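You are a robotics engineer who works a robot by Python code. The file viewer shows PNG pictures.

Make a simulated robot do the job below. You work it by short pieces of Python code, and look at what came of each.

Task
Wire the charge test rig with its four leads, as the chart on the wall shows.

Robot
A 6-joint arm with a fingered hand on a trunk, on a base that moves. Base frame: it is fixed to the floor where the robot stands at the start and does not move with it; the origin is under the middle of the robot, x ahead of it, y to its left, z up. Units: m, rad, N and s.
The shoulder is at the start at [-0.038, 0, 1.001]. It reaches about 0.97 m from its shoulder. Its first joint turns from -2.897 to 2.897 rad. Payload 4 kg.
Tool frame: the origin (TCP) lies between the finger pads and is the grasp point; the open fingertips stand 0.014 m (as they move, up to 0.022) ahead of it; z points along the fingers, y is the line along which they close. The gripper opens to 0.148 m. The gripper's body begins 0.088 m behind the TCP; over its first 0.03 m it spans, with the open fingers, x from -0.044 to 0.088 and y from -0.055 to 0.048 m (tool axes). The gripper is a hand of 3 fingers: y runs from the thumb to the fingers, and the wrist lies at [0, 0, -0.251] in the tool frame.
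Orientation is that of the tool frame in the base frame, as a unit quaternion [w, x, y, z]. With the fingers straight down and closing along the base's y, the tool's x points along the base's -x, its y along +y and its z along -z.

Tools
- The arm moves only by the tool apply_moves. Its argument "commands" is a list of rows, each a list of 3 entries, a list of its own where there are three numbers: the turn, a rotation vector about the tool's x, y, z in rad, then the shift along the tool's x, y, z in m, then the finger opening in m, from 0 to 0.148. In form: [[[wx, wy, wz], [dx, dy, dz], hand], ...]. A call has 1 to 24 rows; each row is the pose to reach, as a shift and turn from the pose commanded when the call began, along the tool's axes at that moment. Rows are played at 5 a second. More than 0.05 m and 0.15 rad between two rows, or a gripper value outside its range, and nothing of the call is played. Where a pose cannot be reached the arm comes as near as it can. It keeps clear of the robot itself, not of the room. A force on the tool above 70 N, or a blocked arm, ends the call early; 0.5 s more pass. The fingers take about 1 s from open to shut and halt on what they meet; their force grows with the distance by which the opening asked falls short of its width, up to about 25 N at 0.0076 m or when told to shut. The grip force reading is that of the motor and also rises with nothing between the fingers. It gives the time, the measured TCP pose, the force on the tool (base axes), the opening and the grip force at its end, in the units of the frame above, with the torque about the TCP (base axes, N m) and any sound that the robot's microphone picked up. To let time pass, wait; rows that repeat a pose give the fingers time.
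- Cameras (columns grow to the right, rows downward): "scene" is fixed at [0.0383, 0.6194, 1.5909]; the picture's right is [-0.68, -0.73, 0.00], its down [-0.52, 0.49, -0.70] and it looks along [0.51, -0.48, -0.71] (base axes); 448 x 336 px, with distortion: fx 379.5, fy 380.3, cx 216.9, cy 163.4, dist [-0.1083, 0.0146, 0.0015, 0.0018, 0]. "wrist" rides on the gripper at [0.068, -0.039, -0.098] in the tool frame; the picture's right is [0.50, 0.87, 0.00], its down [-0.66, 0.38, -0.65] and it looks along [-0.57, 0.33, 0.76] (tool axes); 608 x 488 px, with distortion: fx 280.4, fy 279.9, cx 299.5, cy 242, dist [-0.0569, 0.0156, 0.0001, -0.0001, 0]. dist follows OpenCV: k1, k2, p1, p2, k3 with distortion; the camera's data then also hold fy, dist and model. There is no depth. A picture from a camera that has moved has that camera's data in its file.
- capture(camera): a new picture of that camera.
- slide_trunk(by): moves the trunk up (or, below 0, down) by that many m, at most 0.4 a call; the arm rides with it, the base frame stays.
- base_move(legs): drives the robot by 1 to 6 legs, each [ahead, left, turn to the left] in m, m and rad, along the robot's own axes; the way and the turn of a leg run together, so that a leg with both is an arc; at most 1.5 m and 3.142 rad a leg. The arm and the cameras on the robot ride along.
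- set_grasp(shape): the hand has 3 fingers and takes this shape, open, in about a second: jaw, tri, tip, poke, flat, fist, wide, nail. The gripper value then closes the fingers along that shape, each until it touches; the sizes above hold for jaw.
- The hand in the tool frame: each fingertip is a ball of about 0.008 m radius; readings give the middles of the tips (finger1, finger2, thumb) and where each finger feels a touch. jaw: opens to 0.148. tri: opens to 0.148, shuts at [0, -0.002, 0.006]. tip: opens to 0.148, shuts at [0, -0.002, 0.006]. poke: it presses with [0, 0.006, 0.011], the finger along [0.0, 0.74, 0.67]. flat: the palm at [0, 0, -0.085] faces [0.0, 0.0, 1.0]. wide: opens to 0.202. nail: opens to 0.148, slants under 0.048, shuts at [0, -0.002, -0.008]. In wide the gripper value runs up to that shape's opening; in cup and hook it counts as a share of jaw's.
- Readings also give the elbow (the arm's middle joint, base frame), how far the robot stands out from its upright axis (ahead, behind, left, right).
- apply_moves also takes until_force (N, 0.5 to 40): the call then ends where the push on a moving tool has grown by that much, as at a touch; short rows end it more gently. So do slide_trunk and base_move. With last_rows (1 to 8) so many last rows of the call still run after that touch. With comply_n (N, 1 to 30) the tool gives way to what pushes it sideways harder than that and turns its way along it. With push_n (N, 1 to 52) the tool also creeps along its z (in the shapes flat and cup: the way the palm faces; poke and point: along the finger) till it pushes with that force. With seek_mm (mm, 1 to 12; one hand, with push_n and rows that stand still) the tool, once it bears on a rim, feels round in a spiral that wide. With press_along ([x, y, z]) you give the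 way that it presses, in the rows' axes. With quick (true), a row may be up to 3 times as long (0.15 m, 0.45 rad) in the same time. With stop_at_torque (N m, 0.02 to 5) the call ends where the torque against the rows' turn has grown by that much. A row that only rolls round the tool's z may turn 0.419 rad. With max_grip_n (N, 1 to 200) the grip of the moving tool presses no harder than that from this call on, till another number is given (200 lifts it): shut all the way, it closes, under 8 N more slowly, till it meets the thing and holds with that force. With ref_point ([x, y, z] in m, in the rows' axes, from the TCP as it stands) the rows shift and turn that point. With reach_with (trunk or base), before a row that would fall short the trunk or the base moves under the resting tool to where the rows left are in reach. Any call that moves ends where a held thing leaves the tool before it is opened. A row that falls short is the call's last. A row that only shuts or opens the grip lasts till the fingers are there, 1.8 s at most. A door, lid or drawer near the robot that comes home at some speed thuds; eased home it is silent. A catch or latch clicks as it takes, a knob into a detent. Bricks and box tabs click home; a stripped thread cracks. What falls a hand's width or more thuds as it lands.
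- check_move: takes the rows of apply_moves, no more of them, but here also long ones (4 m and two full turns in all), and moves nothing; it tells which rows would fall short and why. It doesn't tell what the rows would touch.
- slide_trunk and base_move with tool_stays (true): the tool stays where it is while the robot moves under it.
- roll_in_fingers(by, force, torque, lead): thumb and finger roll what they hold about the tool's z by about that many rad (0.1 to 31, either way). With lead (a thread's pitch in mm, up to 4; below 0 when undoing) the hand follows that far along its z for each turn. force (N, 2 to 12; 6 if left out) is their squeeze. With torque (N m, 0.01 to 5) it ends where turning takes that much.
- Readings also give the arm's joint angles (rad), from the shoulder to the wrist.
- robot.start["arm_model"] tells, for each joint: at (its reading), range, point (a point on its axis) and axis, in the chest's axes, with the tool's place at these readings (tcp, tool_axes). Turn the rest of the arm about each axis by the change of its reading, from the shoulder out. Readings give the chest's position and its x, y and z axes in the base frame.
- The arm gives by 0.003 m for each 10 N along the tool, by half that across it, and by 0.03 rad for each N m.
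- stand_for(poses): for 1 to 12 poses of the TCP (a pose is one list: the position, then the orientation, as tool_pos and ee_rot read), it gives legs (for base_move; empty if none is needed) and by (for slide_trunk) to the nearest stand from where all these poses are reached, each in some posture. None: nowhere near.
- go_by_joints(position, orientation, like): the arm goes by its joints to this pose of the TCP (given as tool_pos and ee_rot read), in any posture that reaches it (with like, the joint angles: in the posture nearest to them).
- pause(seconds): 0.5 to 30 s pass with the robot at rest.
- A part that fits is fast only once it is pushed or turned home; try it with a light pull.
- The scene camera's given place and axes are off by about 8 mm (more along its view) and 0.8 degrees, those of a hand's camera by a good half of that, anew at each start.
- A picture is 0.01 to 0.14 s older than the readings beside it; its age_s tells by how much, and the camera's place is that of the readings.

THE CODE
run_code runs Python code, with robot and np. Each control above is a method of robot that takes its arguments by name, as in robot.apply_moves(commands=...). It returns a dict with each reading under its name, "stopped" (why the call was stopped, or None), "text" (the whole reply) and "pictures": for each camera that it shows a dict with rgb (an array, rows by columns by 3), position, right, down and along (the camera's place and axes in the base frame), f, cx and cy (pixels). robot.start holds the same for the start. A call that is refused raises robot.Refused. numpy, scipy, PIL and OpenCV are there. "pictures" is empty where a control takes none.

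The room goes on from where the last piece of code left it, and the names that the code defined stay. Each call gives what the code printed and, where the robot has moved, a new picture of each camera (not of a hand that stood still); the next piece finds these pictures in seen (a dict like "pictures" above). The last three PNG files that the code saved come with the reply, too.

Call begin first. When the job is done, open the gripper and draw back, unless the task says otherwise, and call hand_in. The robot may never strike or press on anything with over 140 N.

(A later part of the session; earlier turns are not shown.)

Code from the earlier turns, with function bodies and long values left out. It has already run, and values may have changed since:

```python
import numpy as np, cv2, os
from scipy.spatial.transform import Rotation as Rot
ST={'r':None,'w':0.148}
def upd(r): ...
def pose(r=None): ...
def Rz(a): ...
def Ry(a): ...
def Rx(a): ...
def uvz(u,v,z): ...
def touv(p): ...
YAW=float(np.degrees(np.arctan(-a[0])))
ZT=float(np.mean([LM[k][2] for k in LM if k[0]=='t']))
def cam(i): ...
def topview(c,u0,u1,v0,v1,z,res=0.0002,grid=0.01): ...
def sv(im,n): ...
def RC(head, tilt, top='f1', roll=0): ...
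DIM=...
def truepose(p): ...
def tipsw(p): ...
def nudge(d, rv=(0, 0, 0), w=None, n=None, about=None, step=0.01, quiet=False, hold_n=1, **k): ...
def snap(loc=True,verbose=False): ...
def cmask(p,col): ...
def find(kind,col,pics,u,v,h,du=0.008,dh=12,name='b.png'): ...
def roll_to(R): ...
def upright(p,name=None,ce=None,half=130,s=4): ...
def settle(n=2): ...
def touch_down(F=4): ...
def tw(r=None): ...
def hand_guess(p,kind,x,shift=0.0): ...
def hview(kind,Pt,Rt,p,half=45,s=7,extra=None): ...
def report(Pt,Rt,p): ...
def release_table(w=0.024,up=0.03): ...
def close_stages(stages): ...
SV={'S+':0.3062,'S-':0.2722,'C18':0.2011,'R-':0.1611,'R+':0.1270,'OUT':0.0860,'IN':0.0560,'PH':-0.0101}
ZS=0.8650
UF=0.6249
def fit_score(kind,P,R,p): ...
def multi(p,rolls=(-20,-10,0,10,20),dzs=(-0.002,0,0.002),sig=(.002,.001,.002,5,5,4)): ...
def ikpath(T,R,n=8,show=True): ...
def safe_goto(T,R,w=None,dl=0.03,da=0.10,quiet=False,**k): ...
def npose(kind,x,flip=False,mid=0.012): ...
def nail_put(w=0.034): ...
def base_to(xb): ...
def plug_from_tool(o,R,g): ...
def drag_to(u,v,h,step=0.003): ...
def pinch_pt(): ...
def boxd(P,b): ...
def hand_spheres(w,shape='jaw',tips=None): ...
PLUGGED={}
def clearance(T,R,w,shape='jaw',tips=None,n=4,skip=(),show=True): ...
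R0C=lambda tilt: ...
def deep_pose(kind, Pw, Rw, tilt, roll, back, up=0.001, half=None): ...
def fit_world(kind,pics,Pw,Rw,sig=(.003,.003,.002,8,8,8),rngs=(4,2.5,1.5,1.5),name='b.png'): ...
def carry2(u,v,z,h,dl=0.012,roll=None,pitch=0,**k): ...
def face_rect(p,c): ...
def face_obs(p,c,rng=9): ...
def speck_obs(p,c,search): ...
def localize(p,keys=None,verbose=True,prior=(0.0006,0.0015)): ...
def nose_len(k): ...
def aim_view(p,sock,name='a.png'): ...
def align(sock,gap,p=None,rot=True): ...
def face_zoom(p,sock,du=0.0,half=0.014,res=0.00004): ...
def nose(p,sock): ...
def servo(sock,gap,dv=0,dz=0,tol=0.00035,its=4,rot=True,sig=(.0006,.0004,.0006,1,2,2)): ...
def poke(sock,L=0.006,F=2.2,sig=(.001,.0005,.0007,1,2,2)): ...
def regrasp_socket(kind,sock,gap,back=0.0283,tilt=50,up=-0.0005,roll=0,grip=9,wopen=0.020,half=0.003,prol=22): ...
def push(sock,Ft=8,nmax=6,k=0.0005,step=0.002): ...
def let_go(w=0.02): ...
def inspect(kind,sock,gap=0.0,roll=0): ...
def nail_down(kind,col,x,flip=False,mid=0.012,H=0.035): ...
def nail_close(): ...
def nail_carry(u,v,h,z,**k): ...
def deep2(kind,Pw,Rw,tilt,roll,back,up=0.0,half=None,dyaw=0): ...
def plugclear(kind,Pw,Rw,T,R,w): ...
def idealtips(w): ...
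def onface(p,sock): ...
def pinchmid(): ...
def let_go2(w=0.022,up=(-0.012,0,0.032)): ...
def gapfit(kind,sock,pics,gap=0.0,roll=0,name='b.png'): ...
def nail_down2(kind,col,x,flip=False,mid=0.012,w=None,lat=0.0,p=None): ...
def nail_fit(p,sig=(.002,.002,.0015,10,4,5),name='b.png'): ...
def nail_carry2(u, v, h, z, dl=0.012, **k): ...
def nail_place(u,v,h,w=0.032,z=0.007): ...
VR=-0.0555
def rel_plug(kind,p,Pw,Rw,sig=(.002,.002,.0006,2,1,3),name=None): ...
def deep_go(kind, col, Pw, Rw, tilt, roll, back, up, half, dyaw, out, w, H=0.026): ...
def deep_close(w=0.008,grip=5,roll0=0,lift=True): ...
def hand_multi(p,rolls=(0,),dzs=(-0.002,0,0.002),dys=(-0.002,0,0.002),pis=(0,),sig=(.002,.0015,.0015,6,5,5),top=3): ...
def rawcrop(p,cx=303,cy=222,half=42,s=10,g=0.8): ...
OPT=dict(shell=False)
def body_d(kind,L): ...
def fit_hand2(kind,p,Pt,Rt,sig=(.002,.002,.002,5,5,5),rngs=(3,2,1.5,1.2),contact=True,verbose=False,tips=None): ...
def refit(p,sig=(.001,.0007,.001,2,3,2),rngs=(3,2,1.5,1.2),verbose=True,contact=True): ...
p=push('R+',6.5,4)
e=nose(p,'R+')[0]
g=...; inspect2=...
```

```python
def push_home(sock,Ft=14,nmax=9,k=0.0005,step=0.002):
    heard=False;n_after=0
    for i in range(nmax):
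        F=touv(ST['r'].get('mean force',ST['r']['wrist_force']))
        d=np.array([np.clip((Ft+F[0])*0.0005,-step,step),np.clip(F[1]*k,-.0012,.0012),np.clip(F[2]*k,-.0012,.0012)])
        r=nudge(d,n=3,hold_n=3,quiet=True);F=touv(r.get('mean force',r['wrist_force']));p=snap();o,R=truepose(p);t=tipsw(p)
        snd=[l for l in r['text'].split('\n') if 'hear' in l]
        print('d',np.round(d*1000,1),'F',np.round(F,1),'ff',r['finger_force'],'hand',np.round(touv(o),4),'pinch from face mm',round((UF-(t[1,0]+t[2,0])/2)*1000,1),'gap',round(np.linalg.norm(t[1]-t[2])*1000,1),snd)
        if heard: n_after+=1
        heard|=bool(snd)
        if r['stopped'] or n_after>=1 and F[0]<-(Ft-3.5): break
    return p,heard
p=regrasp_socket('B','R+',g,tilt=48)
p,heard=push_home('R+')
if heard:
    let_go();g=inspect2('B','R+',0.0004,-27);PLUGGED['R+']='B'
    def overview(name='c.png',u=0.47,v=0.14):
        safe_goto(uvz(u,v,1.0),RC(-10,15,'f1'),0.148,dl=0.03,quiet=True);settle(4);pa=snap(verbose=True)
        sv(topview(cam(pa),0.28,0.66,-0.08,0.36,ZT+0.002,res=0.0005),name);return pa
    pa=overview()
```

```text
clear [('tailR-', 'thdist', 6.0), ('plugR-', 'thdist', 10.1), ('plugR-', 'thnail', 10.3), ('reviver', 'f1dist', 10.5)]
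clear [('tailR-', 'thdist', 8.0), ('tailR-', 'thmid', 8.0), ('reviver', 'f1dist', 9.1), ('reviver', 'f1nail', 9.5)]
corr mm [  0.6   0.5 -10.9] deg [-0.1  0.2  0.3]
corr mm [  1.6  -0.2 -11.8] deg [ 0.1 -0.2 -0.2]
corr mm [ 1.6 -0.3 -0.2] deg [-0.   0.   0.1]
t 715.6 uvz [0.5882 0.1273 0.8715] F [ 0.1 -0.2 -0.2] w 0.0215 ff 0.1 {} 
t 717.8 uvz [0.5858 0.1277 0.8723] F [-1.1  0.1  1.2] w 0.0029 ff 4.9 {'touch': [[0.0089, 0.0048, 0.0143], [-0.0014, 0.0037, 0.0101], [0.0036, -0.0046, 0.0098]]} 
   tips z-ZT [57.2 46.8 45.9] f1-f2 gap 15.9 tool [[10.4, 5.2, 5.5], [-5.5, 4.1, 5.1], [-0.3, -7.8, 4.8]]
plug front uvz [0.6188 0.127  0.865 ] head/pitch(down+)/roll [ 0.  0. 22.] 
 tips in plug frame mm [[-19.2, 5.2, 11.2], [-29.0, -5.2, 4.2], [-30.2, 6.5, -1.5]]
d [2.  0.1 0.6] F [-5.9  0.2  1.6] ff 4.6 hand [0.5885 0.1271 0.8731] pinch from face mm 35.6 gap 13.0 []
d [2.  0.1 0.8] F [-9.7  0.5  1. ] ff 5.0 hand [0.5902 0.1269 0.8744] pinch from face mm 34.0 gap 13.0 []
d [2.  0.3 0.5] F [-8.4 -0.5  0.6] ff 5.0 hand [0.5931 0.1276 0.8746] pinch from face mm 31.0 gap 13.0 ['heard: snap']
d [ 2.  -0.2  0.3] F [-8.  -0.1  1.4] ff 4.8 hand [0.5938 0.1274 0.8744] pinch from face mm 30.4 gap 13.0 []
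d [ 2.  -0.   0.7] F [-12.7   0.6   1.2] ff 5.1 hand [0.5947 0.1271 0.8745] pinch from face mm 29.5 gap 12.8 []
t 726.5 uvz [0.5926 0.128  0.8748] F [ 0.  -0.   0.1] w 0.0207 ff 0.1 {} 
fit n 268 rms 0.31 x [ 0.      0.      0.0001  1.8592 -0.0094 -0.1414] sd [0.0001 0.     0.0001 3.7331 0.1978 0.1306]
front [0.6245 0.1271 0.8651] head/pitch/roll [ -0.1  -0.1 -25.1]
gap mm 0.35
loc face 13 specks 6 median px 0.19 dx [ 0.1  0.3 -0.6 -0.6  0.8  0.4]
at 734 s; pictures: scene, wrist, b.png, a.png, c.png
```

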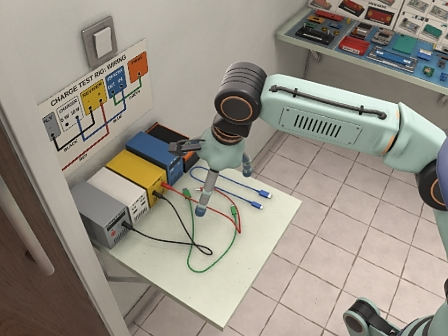

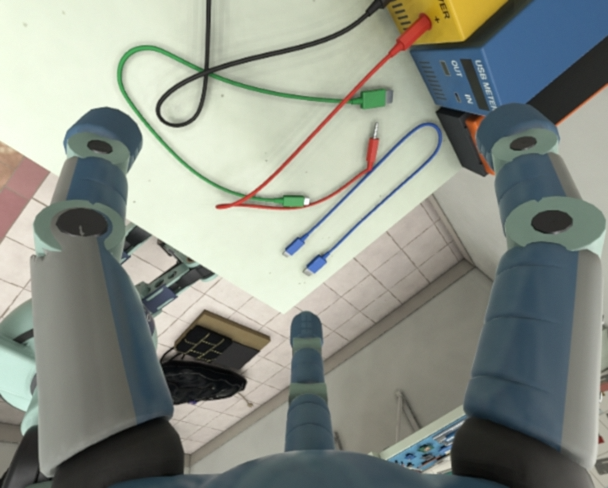

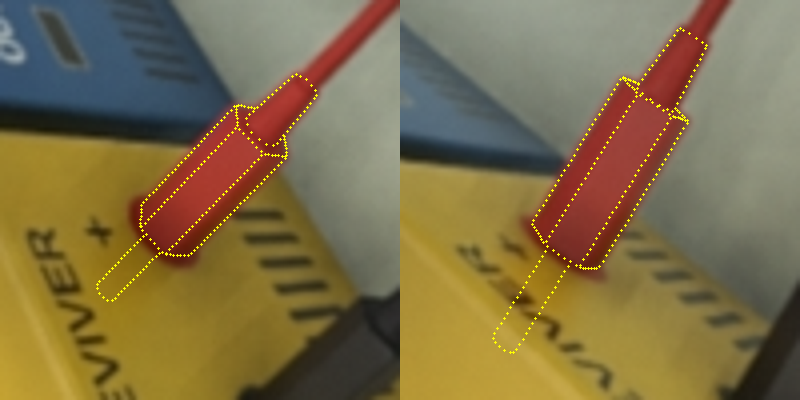

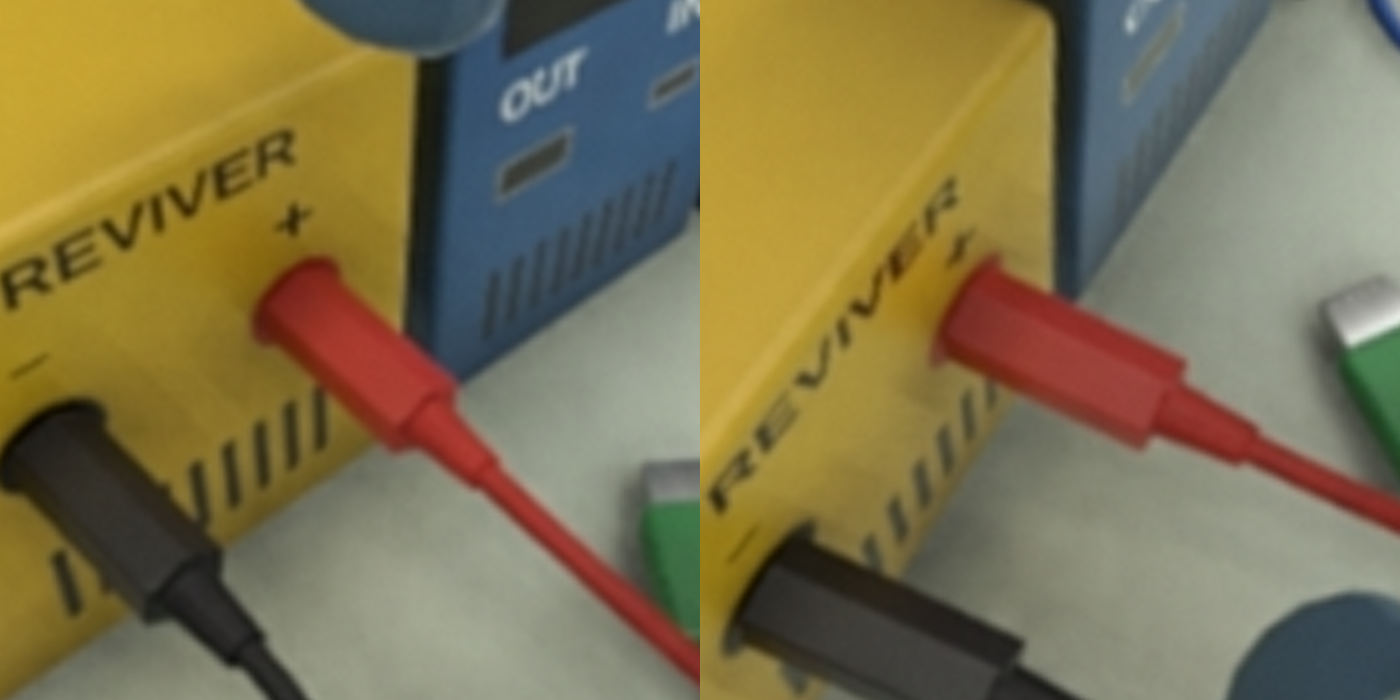

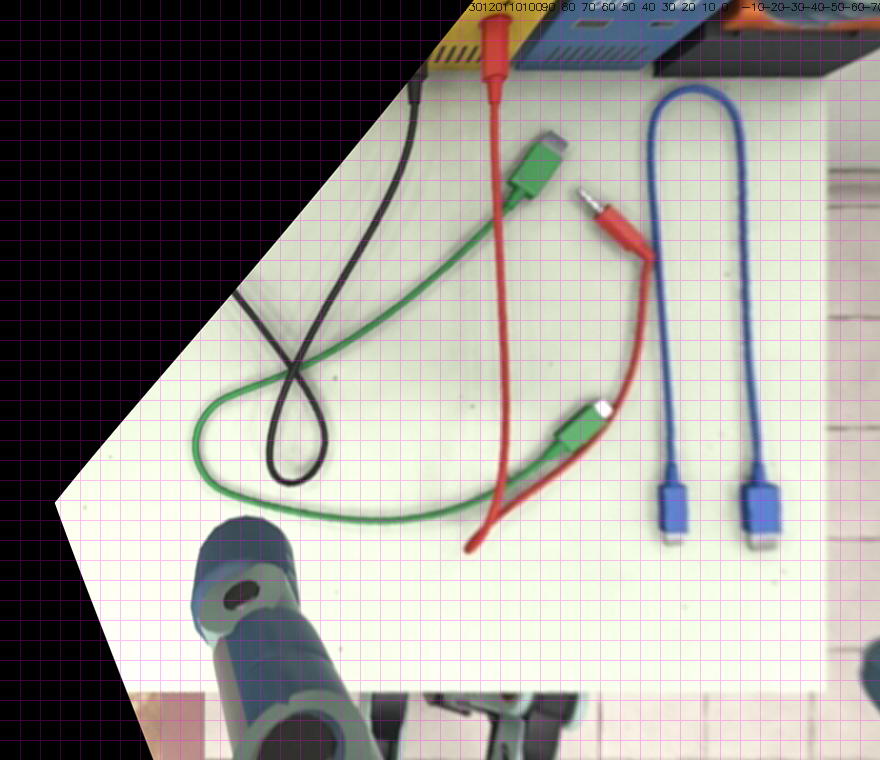

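```python
def to_nail(R,at=(0.48,0.08,0.97)):
    r=upd(robot.set_grasp(shape='nail'));ST['w']=0.148
    r=nudge((0,0,0),w=0.04,n=1,hold_n=4,max_grip_n=200,quiet=True)
    o,R0=pose();a=R0[:,0].copy();a[2]=0;a/=np.linalg.norm(a);Rv=np.c_[a,np.cross([0,0,-1.],a),[0,0,-1.]]
    safe_goto(uvz(*at),Rv,0.04,quiet=True);roll_to(R)
x=find('B','r',[pa],0.553,0.063,45,du=0.007,dh=12);print(x)
T,R,w=npose('B',x,False);clearance(T,R,w,'nail',skip=('table',))
base_to(-0.06)
to_nail(R)
safe_goto(T+[0,0,0.075]+uvz(-0.01,-0.01,0),R,0.04,quiet=True);settle(3);pb=snap(verbose=True)
x=find('B','r',[pb,pa],*x,du=0.003,dh=6);print(x)
sv(topview(cam(pb),0.48,0.63,-0.02,0.16,ZT+0.002,res=0.0002),'c.png')
```

```text
fit n 138 rms 0.31 x [ 0.5536  0.0608 45.9687] sd [0.0001 0.0001 0.3729]
[ 0.5536  0.0608 45.9687]
clear [('tailR+', 'f2prox', 21.3), ('dock', 'thprox', 21.5), ('tailR+', 'f2mid', 23.3), ('dock', 'thmid', 23.5)]
base [-0.0656, 0.0008, 0.01] None
t 744.7 uvz [0.4815 0.0807 0.9702] F [0.6 0.6 0.2] w 0.0382 ff 0.0 {} 
[-0.426, 0.276, 0.0, 1.025, -0.099, 1.614, -2.201]
loc face 41 specks 1 median px 0.2 dx [ 0.6 -1.1 -0.  -1.  -0.6 -0. ]
fit n 267 rms 0.3 x [ 0.5535  0.0606 46.0953] sd [0.0001 0.0001 0.1954]
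[ 0.5535  0.0606 46.0953]
at 747 s; pictures: scene, wrist, b.png, c.png
```

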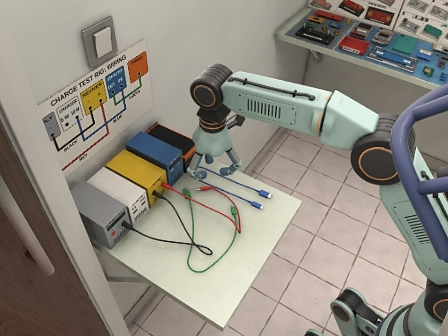

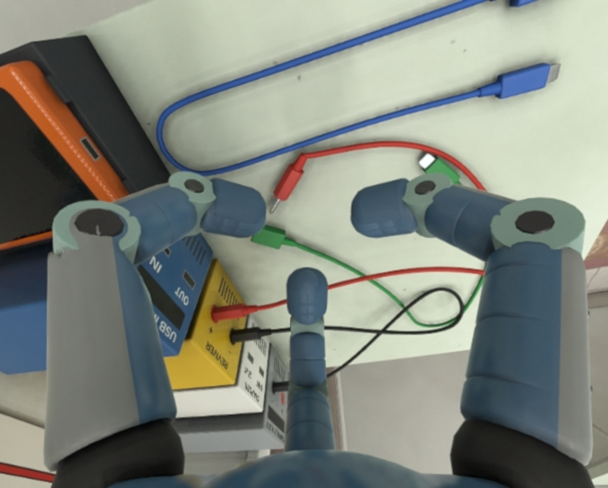

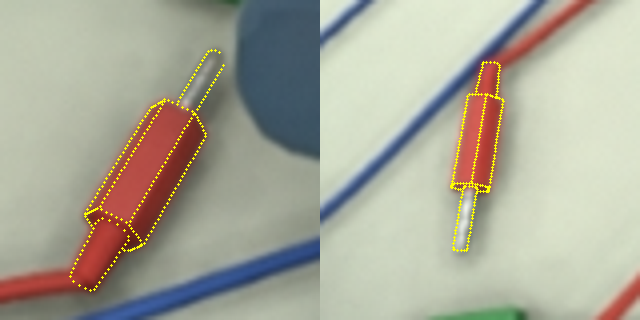

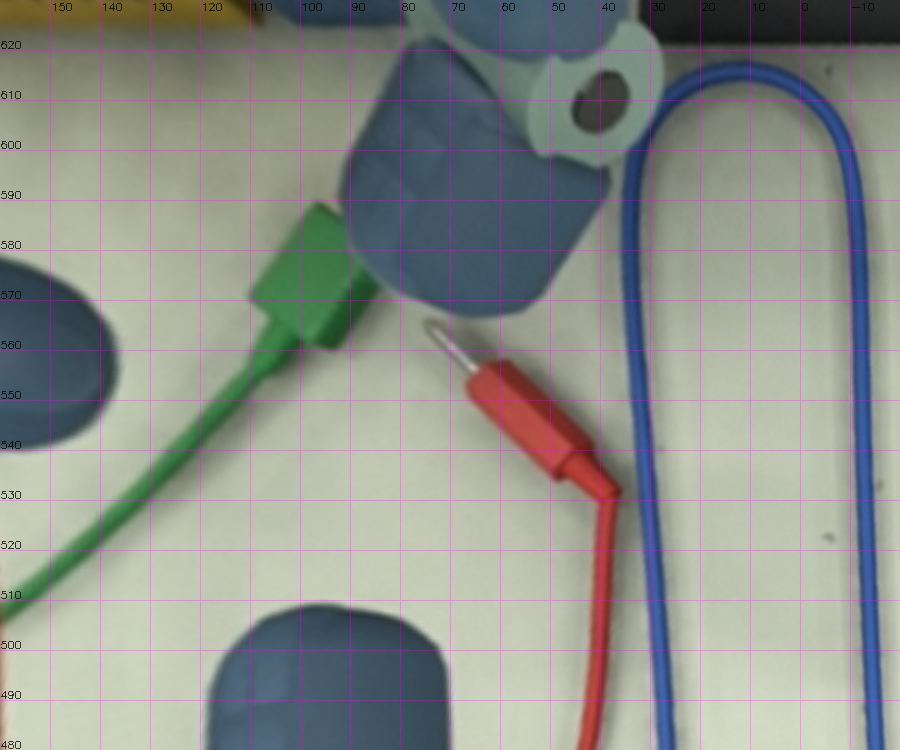

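```python
T,R,w=npose('B',x,False);safe_goto(T+[0,0,0.04],R,0.034,quiet=True);settle(3)
p=nail_down2('B','r',x,False,0.0115,0.030,0.002)
print(np.round(tipsw(p),4))
if tipsw(p)[:,2].mean()-ZT<0.0092:
    p=nail_close();nail_fit(p)
else: sv(upright(p,half=110,s=4),'a.png')
```

```text
corr mm [ -2.2   4.2 -16.7] deg [ 0.1 -0.1 -0.1]
corr mm [-0.  -1.4 -2.4] deg [ 0.  -0.2 -0.1]
   tips z-ZT [6.9 7.5 7.5] f1-f2 gap 40.0 tool [[19.9, 12.9, -7.1], [-20.1, 11.1, -7.7], [-0.2, -23.1, -7.7]]
tcp true [-0.  -0.4 -0.6]
[[0.5178 0.051  0.8266]
 [0.5468 0.0786 0.8272]
 [0.5576 0.0405 0.8272]]
t 758.6 uvz [0.54   0.0574 0.82  ] F [ 0.9 -0.3  3. ] w 0.0105 ff 5.4 {'touch': [[0.0054, -0.0005, -0.0055], [-0.0069, 0.002, -0.006], [0.001, -0.0099, -0.0043]]} 
t 759.7 uvz [0.5414 0.0587 0.8286] F [ 0.1  0.2 -0.1] w 0.0091 ff 5.3 {'touch': [[0.0047, 0.0001, -0.002], [-0.0058, 0.0012, -0.0056], [0.002, -0.0083, -0.0052]]} 
   tips z-ZT [16.9 17.7 16.2] f1-f2 gap 16.4 tool [[6.9, 6.5, -8.5], [-9.5, 5.8, -9.1], [0.5, -15.0, -7.6]]
score 0.28
plug front uvz [0.5546 0.0651 0.8359] head/pitch(down+)/roll [47.8 -1.1  9. ] 
 tips in plug frame mm [[-20.7, 11.6, -0.2], [-4.3, 10.5, 0.3], [-14.9, -9.9, 2.2]]
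at 760 s; pictures: scene, wrist, a.png, b.png
```

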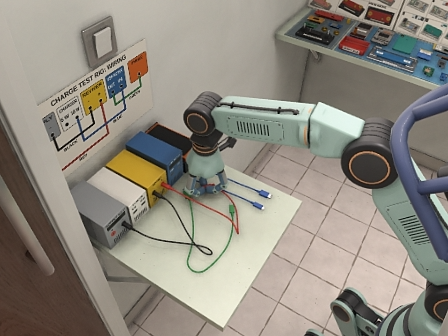

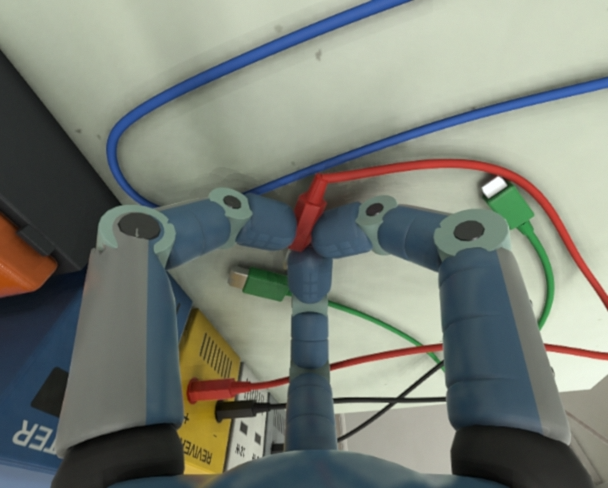

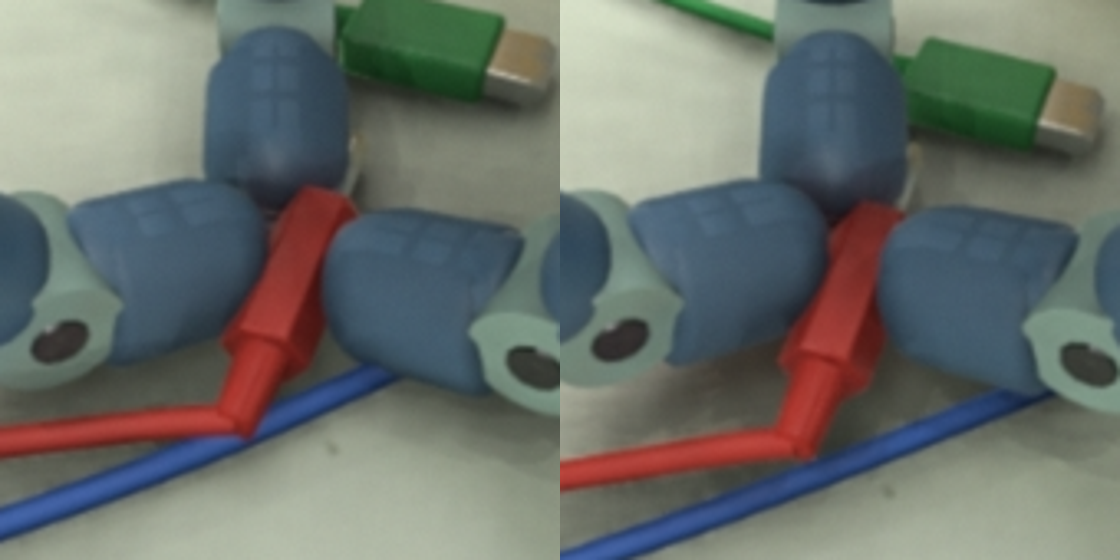

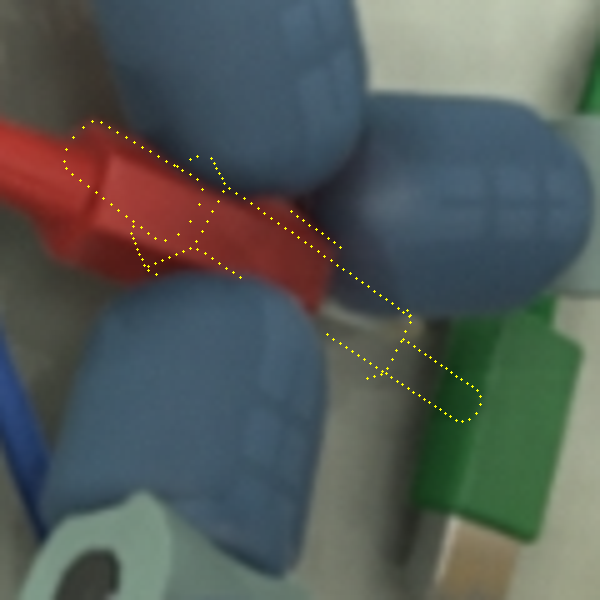

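```python
def nail_fit(p,name='b.png',dxs=(-0.009,-0.005,-0.001,0.003),yaws=(-15,0,15),dys=(0,0.003)):
    g=ST['g'];k=g['kind'];T,R,_=npose(k,(0.5,0.1,0),g['flip'],g['mid']);T=T+[0,0,-0.0005]
    Pw=uvz(0.5,0.1,ZT+DIM[k]['H']/2);Rw=Rz(YAW);Pt,Rt=R.T@(Pw-T),R.T@Rw;out=[];s_=-1 if g['flip'] else 1
    for dx in dxs:
      for ya in yaws:
        for dy in dys:
            Rq=Rt@Rz(ya);Pq=Pt-Rt[:,0]*0.012+Rq[:,0]*0.012+Rt@[dx,s_*dy,0]
            try: P_,R_,s=fit_hand2(k,p,Pq,Rq,sig=(.003,.002,.001,10,5,8),rngs=(4,2.5,1.5),contact=False)
            except Exception as e: continue
            out.append((s,P_,R_))
    out.sort(key=lambda t:-t[0]);ST['Pt'],ST['Rt']=out[0][1:];print('scores',[round(o[0],2) for o in out[:5]]);report(ST['Pt'],ST['Rt'],p)
    if name: sv(np.ascontiguousarray(hview(k,ST['Pt'],ST['Rt'],p,half=60,s=5)),name)
nail_fit(p)
```

```text
scores [0.46, 0.45, 0.31, 0.29, 0.29]
plug front uvz [0.5469 0.0582 0.8353] head/pitch(down+)/roll [59.4  2.4  3.2] 
 tips in plug frame mm [[-8.2, 12.4, 0.8], [7.6, 8.1, 2.4], [-6.8, -10.0, 1.3]]
at 760 s; pictures: b.png
```

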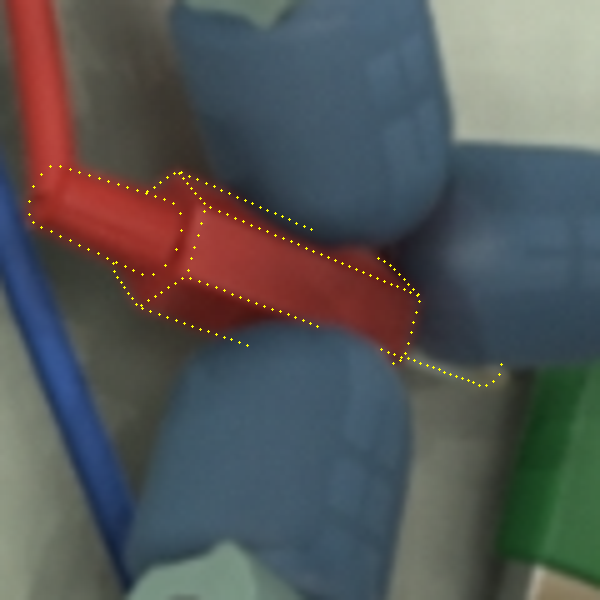

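```python
nudge((0,0,0.012),quiet=True,hold_n=0)
nail_carry2(0.525,-0.030,15,0.02);p=snap();refit(p,sig=(.001,.001,.0007,4,3,3))
p1,p2=nail_place(0.515,VR+0.0050,3,w=0.030)
x=find('B','r',[p2],0.515,VR+0.005,3,du=0.008,dh=15);print(x)
sv(topview(cam(p2),0.44,0.56,-0.1,0.02,ZT,res=0.00015),'c.png')
```

```text
clear [('dock', 'f2prox', 46.2), ('phone', 'f2prox', 47.2)]
t 762.9 uvz [ 0.5202 -0.0269  0.839 ] F [-0.4 -0.5  0.4] w 0.0091 ff 4.8 {'touch': [[0.0045, -0.0002, -0.0024], [-0.0062, 0.0006, -0.0049], [0.0014, -0.0086, -0.005]]} 
fit2 n 158 score 0.52 x [-0.1 -0.1  0.3] [-2.1  1.6  0.1] sd [0.32 0.09 0.43] [0.9 0.8 0.3] tip d [6.8 7.6 4.4]
plug front uvz [ 0.5253 -0.0323  0.8451] head/pitch(down+)/roll [15.1  4.4  1.5] 
 tips in plug frame mm [[-8.1, 12.5, 1.2], [7.6, 8.0, 3.0], [-6.8, -9.9, 0.9]]
clear [('dock', 'f2prox', 46.7), ('dock', 'f2mid', 48.7)]
place err [-1.9  1.2  0. ]
place err [0.6 0.8 0. ]
t 768.0 uvz [ 0.5112 -0.0442  0.821 ] F [ 0.2 -0.   1.1] w 0.0093 ff 4.9 {'touch': [[0.0051, -0.0003, -0.0032], [-0.0069, 0.0012, -0.0053], [0.0024, -0.0095, -0.005]], 'stopped in row 8': "the force on the tool changed by as much as was asked; the commanded pose now lies on the row's line, as far along as the tool got"} STOP:stopped in row 8: the force on the tool changed by as much as was asked; the commanded pose now lies on the row's line, as far along as the tool got
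   tips z-ZT [ 9.4 10.1  9. ] f1-f2 gap 16.4 tool [[6.9, 6.5, -8.5], [-9.5, 5.8, -9.1], [-0.4, -14.1, -8.1]]
plug front uvz [ 0.5137 -0.049   0.8273] head/pitch(down+)/roll [2.8 3.9 1.3] 
 tips in plug frame mm [[-8.1, 12.5, 1.2], [7.6, 8.0, 3.0], [-5.7, -9.3, 1.4]]
fit n 132 rms 0.24 x [ 0.5167 -0.0489  1.4976] sd [0.0001 0.0001 0.1935]
[ 0.5167 -0.0489  1.4976]
at 771 s; pictures: scene, wrist, b.png, c.png
```

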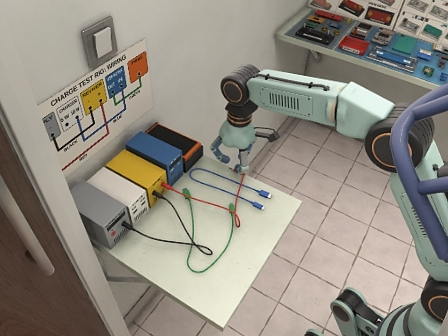

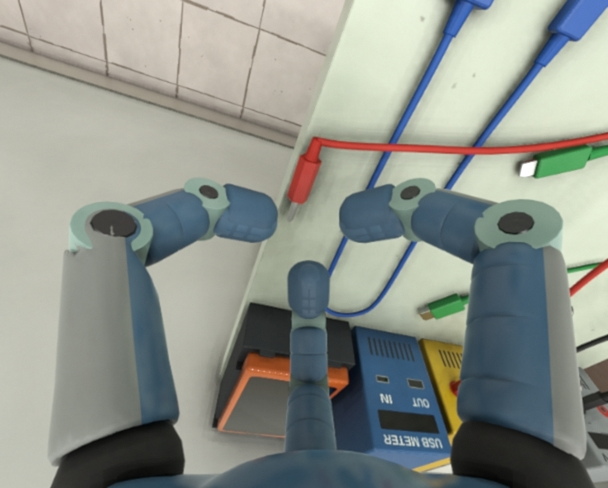

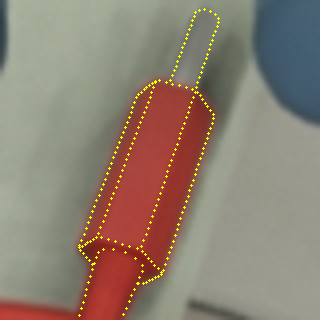

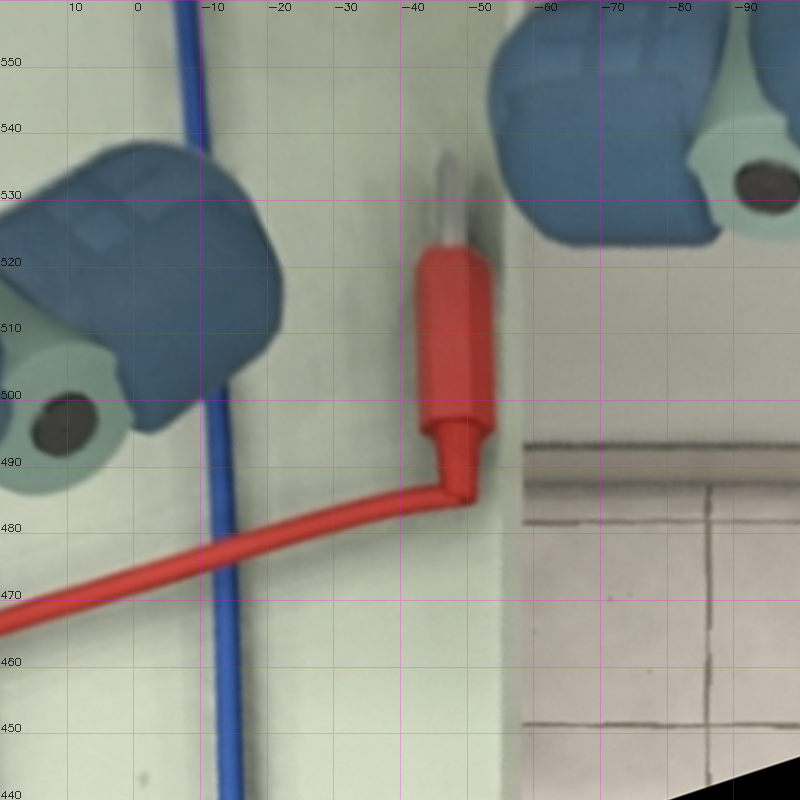

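```python
def to_jaw_right(u,h=-8,xb=-0.13):
    r=nudge((min(0,0.50-touv(pose()[0])[0]),0,0.93-pose()[0][2]),hold_n=1,quiet=True)
    r=upd(robot.set_grasp(shape='jaw'));ST['w']=0.148
    r=nudge((0,0,0),w=0.07,n=1,hold_n=4,max_grip_n=200,quiet=True)
    roll_to(RC(h,0,'f1'));base_to(xb)
    safe_goto(uvz(u-0.022,-0.030,0.875),RC(h,22,'f1'),0.07,quiet=True);settle(3);p1=snap(verbose=True)
    safe_goto(uvz(u-0.027,-0.052,0.865),RC(h,30,'f1',18),0.07,quiet=True);settle(3);p2=snap(verbose=True);return p1,p2
p1,p2=to_jaw_right(0.5167)
Pw,Rw=fit_world('B',[p1,p2],uvz(x[0],x[1],ZT+0.0048),Rz(YAW+x[2]),sig=(.002,.002,.002,10,4,4))
sv(topview(cam(p2),0.44,0.56,-0.1,0.02,ZT,res=0.00015),'c.png')
Pw=uvz(*touv(Pw)[:2],ZT+0.0048);hh=Rot.from_matrix(Rz(YAW).T@Rw).as_euler('ZYX',degrees=True)[0];Rw=Rz(YAW+hh)
for dy in (0,-6,-12):
  for roll in (24,28):
    T,R,U=deep2('B',Pw,Rw,48,roll,0.0185,0.0005,0.005,dy);T=T-0.002*Rw[:,1];print(dy,roll,end=' ');clearance(T,R,0.024,n=3)
ikpath(T+U*0.026,R,4)
```

```text
t 779.5 uvz [ 0.4995 -0.0429  0.9308] F [-0.3 -0.  -0.6] w 0.0698 ff 0.1 {} 
[-0.157, 0.309, 0.0, 1.059, -0.04, 1.524, 1.101]
base [-0.1264, -0.0001, 0.008] None
fit n 274 rms 0.36 x [-0.0014 -0.      0.0007  1.3581  2.1929 -0.3972] sd [0.0001 0.0001 0.0001 0.8492 0.6353 0.2767]
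front [ 0.5153 -0.049   0.8251] head/pitch/roll [1.1 2.2 1.4]
0 24 clear [('table', 'thnail', -0.5), ('table', 'thdist', 0.4), ('table', 'f2dist', 2.1)]
0 28 clear [('table', 'thnail', 0.9), ('table', 'f2dist', 1.4), ('table', 'thdist', 1.6)]
-6 24 clear [('table', 'thnail', -0.5), ('table', 'thdist', 0.4), ('table', 'f2dist', 1.9)]
-6 28 clear [('table', 'thnail', 0.9), ('table', 'f2dist', 1.1), ('table', 'thdist', 1.6)]
-12 24 clear [('table', 'thnail', -0.5), ('table', 'thdist', 0.4), ('table', 'f2dist', 1.4)]
-12 28 clear [('table', 'f2dist', 0.7), ('table', 'thnail', 0.9), ('table', 'thdist', 1.6)]
[0.05 0.13 0.   1.7  0.73 0.59 0.52] 0.0
[0.07 0.12 0.   1.78 0.95 0.5  0.33] 0.0
[0.08 0.11 0.   1.85 1.24 0.45 0.07] 0.0
[ 0.09  0.11  0.    1.92  1.58  0.44 -0.23] 0.0
at 787 s; pictures: scene, wrist, b.png, c.png
```

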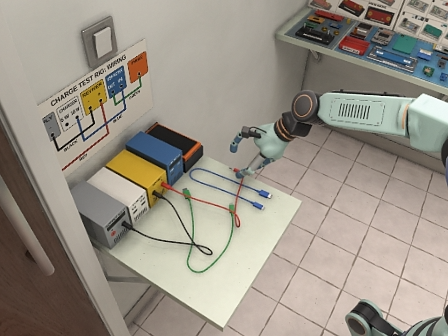

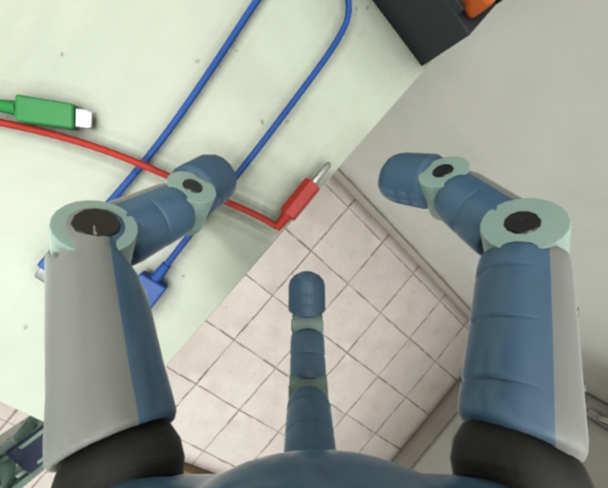

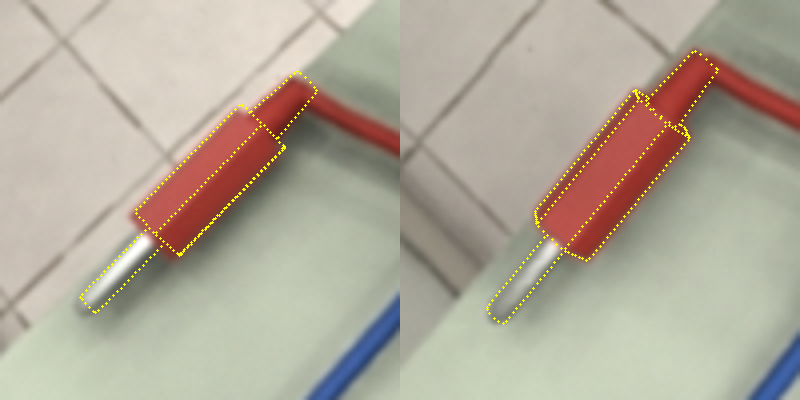

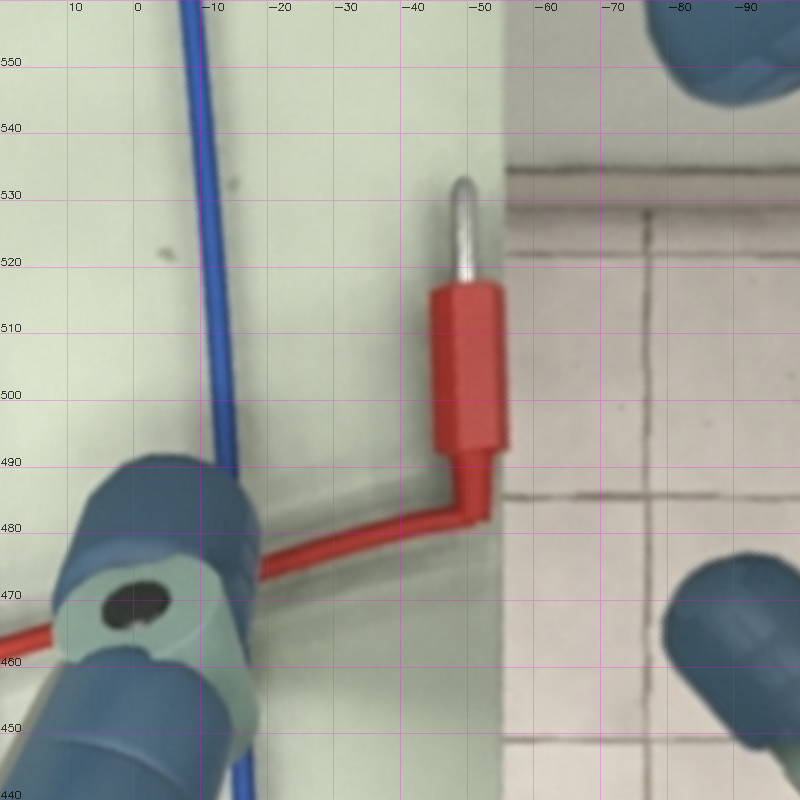

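```python
p=deep_go('B','r',Pw,Rw,45,27,0.0185,0.0003,0.005,-10,-0.002,0.024)
```

```text
clear [('table', 'thnail', 0.4), ('table', 'f2dist', 1.0), ('table', 'thdist', 1.3)]
plug clear (np.float64(2.3), 'thdist')
corr mm [ -0.4   7.8 -15.3] deg [ 0.2  0.2 -0.2]
fit n 114 rms 0.25 x [ 0.0006  0.0002  0.0014 -1.1284 -0.3662  0.9182] sd [0.0001 0.0001 0.0004 1.6359 0.6981 0.1775]
front [ 0.5159 -0.0486  0.8263] head/pitch/roll [ 2.  -0.4 -1.1]
plug shift mm [0.6 0.1 1.3]
corr mm [-1.3  3.8 -9.8] deg [-0.3 -0.   0.3]
err [1.4 1.2 0.4] F [ 0.  -0.2  0.9] [0.077, 0.15, 0.0, 1.899, 1.489, 0.459, -0.192]
   tips z-ZT [20.1 -6.4  8.8] f1-f2 gap 34.2 tool [[16.6, 8.9, 6.0], [-17.6, 10.0, 6.0], [-0.6, -19.7, 6.2]]
fit n 128 rms 0.21 x [ 0.001  -0.0005  0.0009 -1.902   0.1463  0.8558] sd [0.0001 0.0001 0.0004 1.4282 0.6162 0.1652]
front [ 0.5163 -0.0493  0.8258] head/pitch/roll [ 2.   0.2 -1.9]
closed tips in rolled plug frame [[-7.6, -5.6, 15.5], [-24.0, -15.5, -2.2], [-19.8, 10.2, -1.2]]
at 795 s; pictures: scene, wrist, b.png, a.png
```

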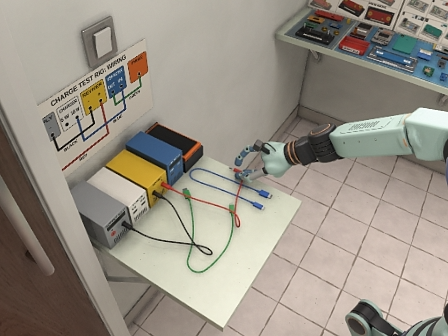

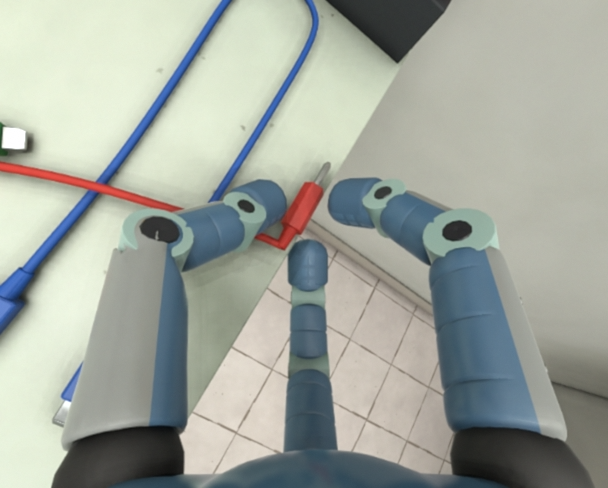

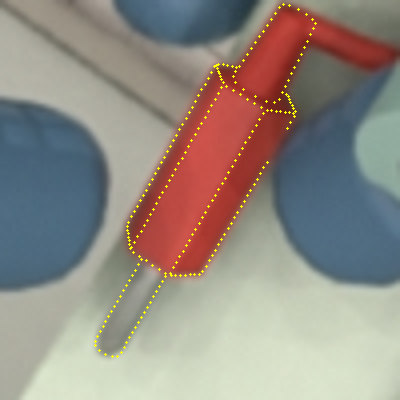

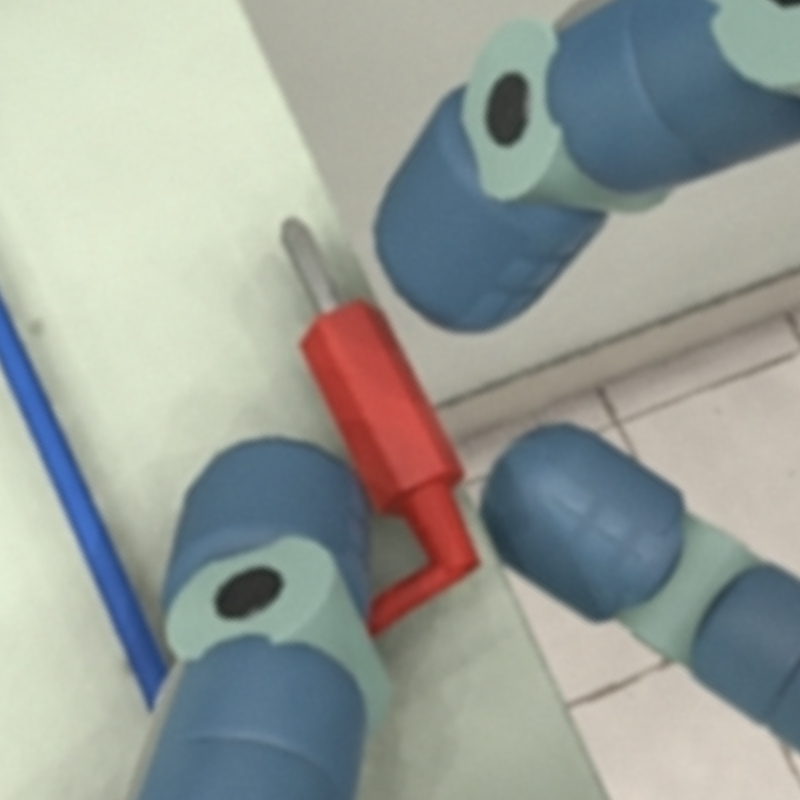

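```python
def deep_check(kind,Pw,Rw,roll,half,name='b.png'):
    p=snap();P2,R2=rel_plug(kind,p,Pw,Rw,name=name);o,Rr=truepose(p);rc=((half or DIM[kind]['W']/2)+0.008)/0.866
    L=(o+idealtips(2*(rc-0.008))@Rr.T-P2)@R2@Rx(roll);print('closed tips',np.round(L*1000,1).tolist());ST['deep']=ST['deep'][:3]+(P2,R2);return p,(L[1]+L[2])/2
r=nudge((0.0033,0.0008,0.0006),n=3,hold_n=2);tw()
p,m=deep_check('B',Pw,Rw,27,0.005)
if -0.0205<m[0]<-0.016 and abs(m[2]+0.001)<0.0016:
    p=deep_close()
    r=nudge((0,0.002,0.012),step=0.003,hold_n=2);tw();p=snap()
    OPT['shell']=False
    def hand_multi(p,rolls=(0,),dxs=(-0.003,0),dzs=(-0.002,0.001),dys=(-0.003,0),yaws=(0,),sig=(.002,.002,.002,6,5,5),top=2):
        k=ST['g']['kind'];out=[];P0,R0_=ST['Pt'].copy(),ST['Rt'].copy()
        import itertools
        for ro,dx,dz,dy,ya in itertools.product(rolls,dxs,dzs,dys,yaws):
            Rq=R0_@Rz(ya)@Rx(ro);Pq=P0-R0_[:,0]*0.015+Rq[:,0]*0.015+R0_@[dx,dy,dz]
            try: P_,R_,s=fit_hand2(k,p,Pq,Rq,sig=sig)
            except Exception as e: continue
            out.append((s,P_,R_))
        out.sort(key=lambda t:-t[0])
        for s,P_,R_ in out[:top]: print(round(s,2),end=' ');report(P_,R_,p)
        ST['Pt'],ST['Rt']=out[0][1:];sv(np.hstack([hview(k,x[1],x[2],p,s=7) for x in out[:top]]),'b.png');return out
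    out=hand_multi(p,yaws=(0,-5))
```

```text
t 796.0 uvz [ 0.4984 -0.0539  0.8321] F [ 0.1 -0.2 -0.1] w 0.0231 ff 0.0 {} 
   tips z-ZT [20.4 -6.1  9.1] f1-f2 gap 34.2 tool [[16.6, 8.9, 6.0], [-17.6, 10.0, 6.0], [-0.6, -19.7, 6.2]]
fit n 134 rms 0.23 x [ 0.0009 -0.      0.0014 -2.2127  0.0502  0.8363] sd [0.0001 0.0001 0.0003 1.4404 0.6417 0.171 ]
front [ 0.5162 -0.0488  0.8263] head/pitch/roll [ 2.   0.1 -2.2]
closed tips [[-4.4, -5.0, 15.4], [-20.8, -14.7, -2.3], [-16.6, 11.0, -1.2]]
t 798.0 uvz [ 0.4973 -0.0543  0.8323] F [-0.3 -0.7  1. ] w 0.0112 ff 4.9 {'touch': [[0.0081, 0.0041, 0.0131], [-0.0098, 0.0024, 0.0075], [-0.0032, -0.007, 0.006]]} 
   tips z-ZT [15.8  0.3 10.2] f1-f2 gap 20.3 tool [[9.5, 6.2, 5.3], [-10.8, 6.9, 4.9], [0.1, -12.1, 4.7]]
t 799.6 uvz [ 0.4978 -0.0526  0.8434] F [ 0.3  0.4 -0.2] w 0.0107 ff 3.3 {'touch': [[0.0034, 0.0023, 0.0081], [-0.0083, 0.0009, 0.0055], [-0.0033, -0.0076, 0.0065]]} 
   tips z-ZT [25.7 10.8 19.9] f1-f2 gap 18.3 tool [[7.6, 5.2, 4.9], [-10.6, 5.7, 6.2], [0.0, -12.7, 6.9]]
0.56 plug front uvz [ 0.5155 -0.051   0.8354] head/pitch(down+)/roll [-2.2  9.   4. ] 
 tips in plug frame mm [[-9.1, -5.4, 9.5], [-17.0, -8.6, -6.6], [-15.8, 11.1, 1.4]]
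0.56 plug front uvz [ 0.5157 -0.051   0.835 ] head/pitch(down+)/roll [-1.9  8.6  4.9] 
 tips in plug frame mm [[-9.4, -5.2, 10.1], [-17.4, -8.5, -6.0], [-16.0, 11.2, 1.7]]
at 800 s; pictures: scene, wrist, b.png
```

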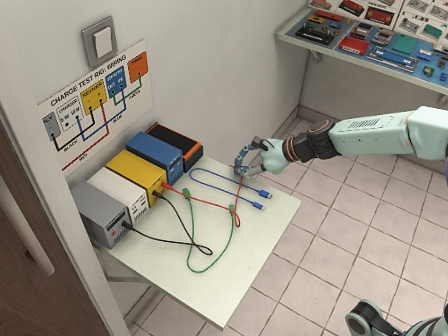

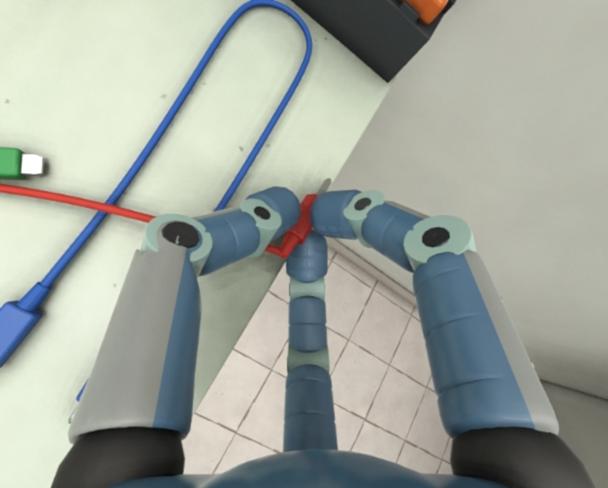

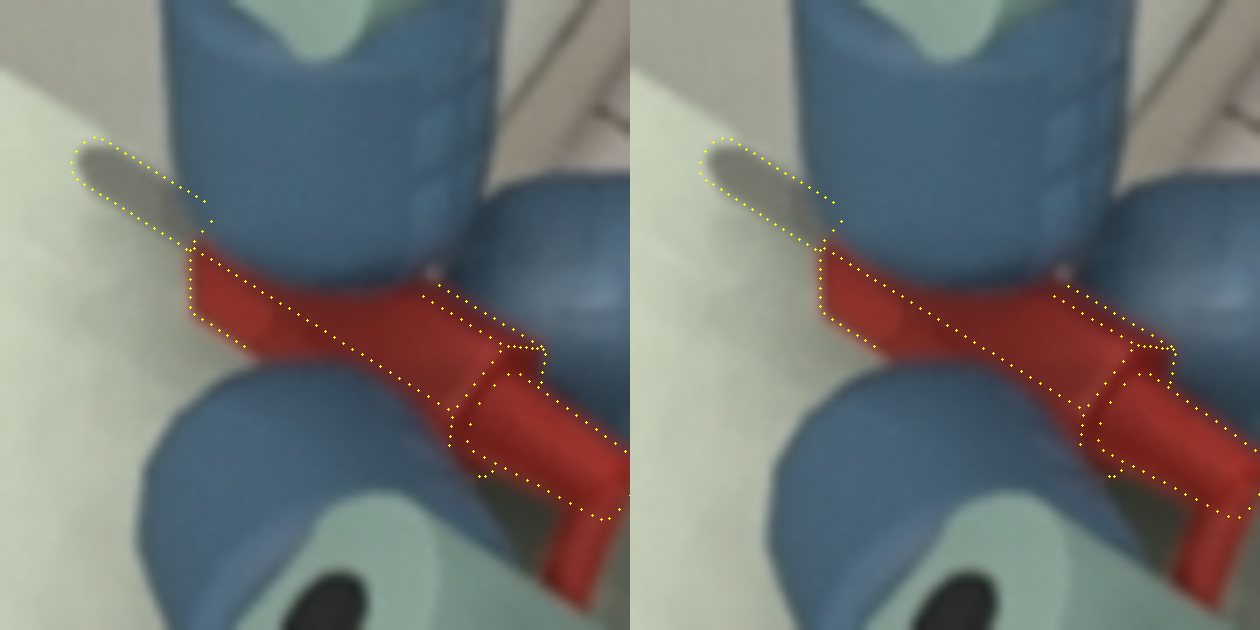

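```python
OPT['shell']=True
refit(p)
carry2(0.505,0.0,0.885,0,roll=-5,pitch=14,quiet=True);print(ST['r']['joint angles'],ST['r']['finger_force'])
carry2(0.505,0.12,0.935,3,roll=-22,pitch=14,quiet=True,dl=0.015);print(ST['r']['joint angles'],ST['r']['finger_force'])
p=snap();refit(p);sv(p['rgb'],'a.png');sv(robot.capture(camera='scene')['pictures']['scene']['rgb'],'b.png')
carry2(0.52,0.22,0.93,5,roll=-24,pitch=10,quiet=True,dl=0.015);print(ST['r']['joint angles'],ST['r']['finger_force'])
p=snap();refit(p)
```

```text
fit2 n 138 score 0.57 x [ 0.1 -0.  -0.1] [ 1.2  1.9 -0.3] sd [0.25 0.12 0.42] [1.  0.7 0.2] tip d [4.9 6.  5.6]
plug front uvz [ 0.5156 -0.051   0.8348] head/pitch(down+)/roll [-2.3 10.9  5.2] 
 tips in plug frame mm [[-9.6, -5.2, 9.9], [-16.9, -8.7, -6.5], [-16.1, 11.1, 1.2]]
[-0.093, 0.024, 0.0, 1.819, 0.698, 0.38, 0.529] 3.9
[-0.489, 0.003, 0.0, 1.716, -0.473, 0.485, 1.531] 3.8
fit2 n 118 score 0.59 x [ 0.1 -0.1 -0.2] [0.6 3.3 2.5] sd [0.28 0.14 0.44] [1.3 0.6 0.3] tip d [6.  5.8 4.9]
plug front uvz [0.5047 0.1196 0.9327] head/pitch(down+)/roll [  4.5  18.1 -21.4] 
 tips in plug frame mm [[-11.2, -3.8, 11.0], [-16.9, -8.6, -6.3], [-16.9, 10.4, 1.1]]
[-0.716, 0.11, 0.0, 1.698, -1.096, 0.492, 2.185] 2.9
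fit2 n 137 score 0.5 x [-0.2  0.1  0.2] [ 0.4 -0.4 -1.1] sd [0.3  0.15 0.42] [1.1 0.6 0.3] tip d [6.6 6.  5.5]
plug front uvz [0.5234 0.219  0.9302] head/pitch(down+)/roll [  4.1   9.3 -23.4] 
 tips in plug frame mm [[-10.7, -5.1, 11.6], [-16.6, -8.8, -6.5], [-15.8, 10.6, 1.8]]
at 806 s; pictures: scene, wrist, a.png, b.png
```

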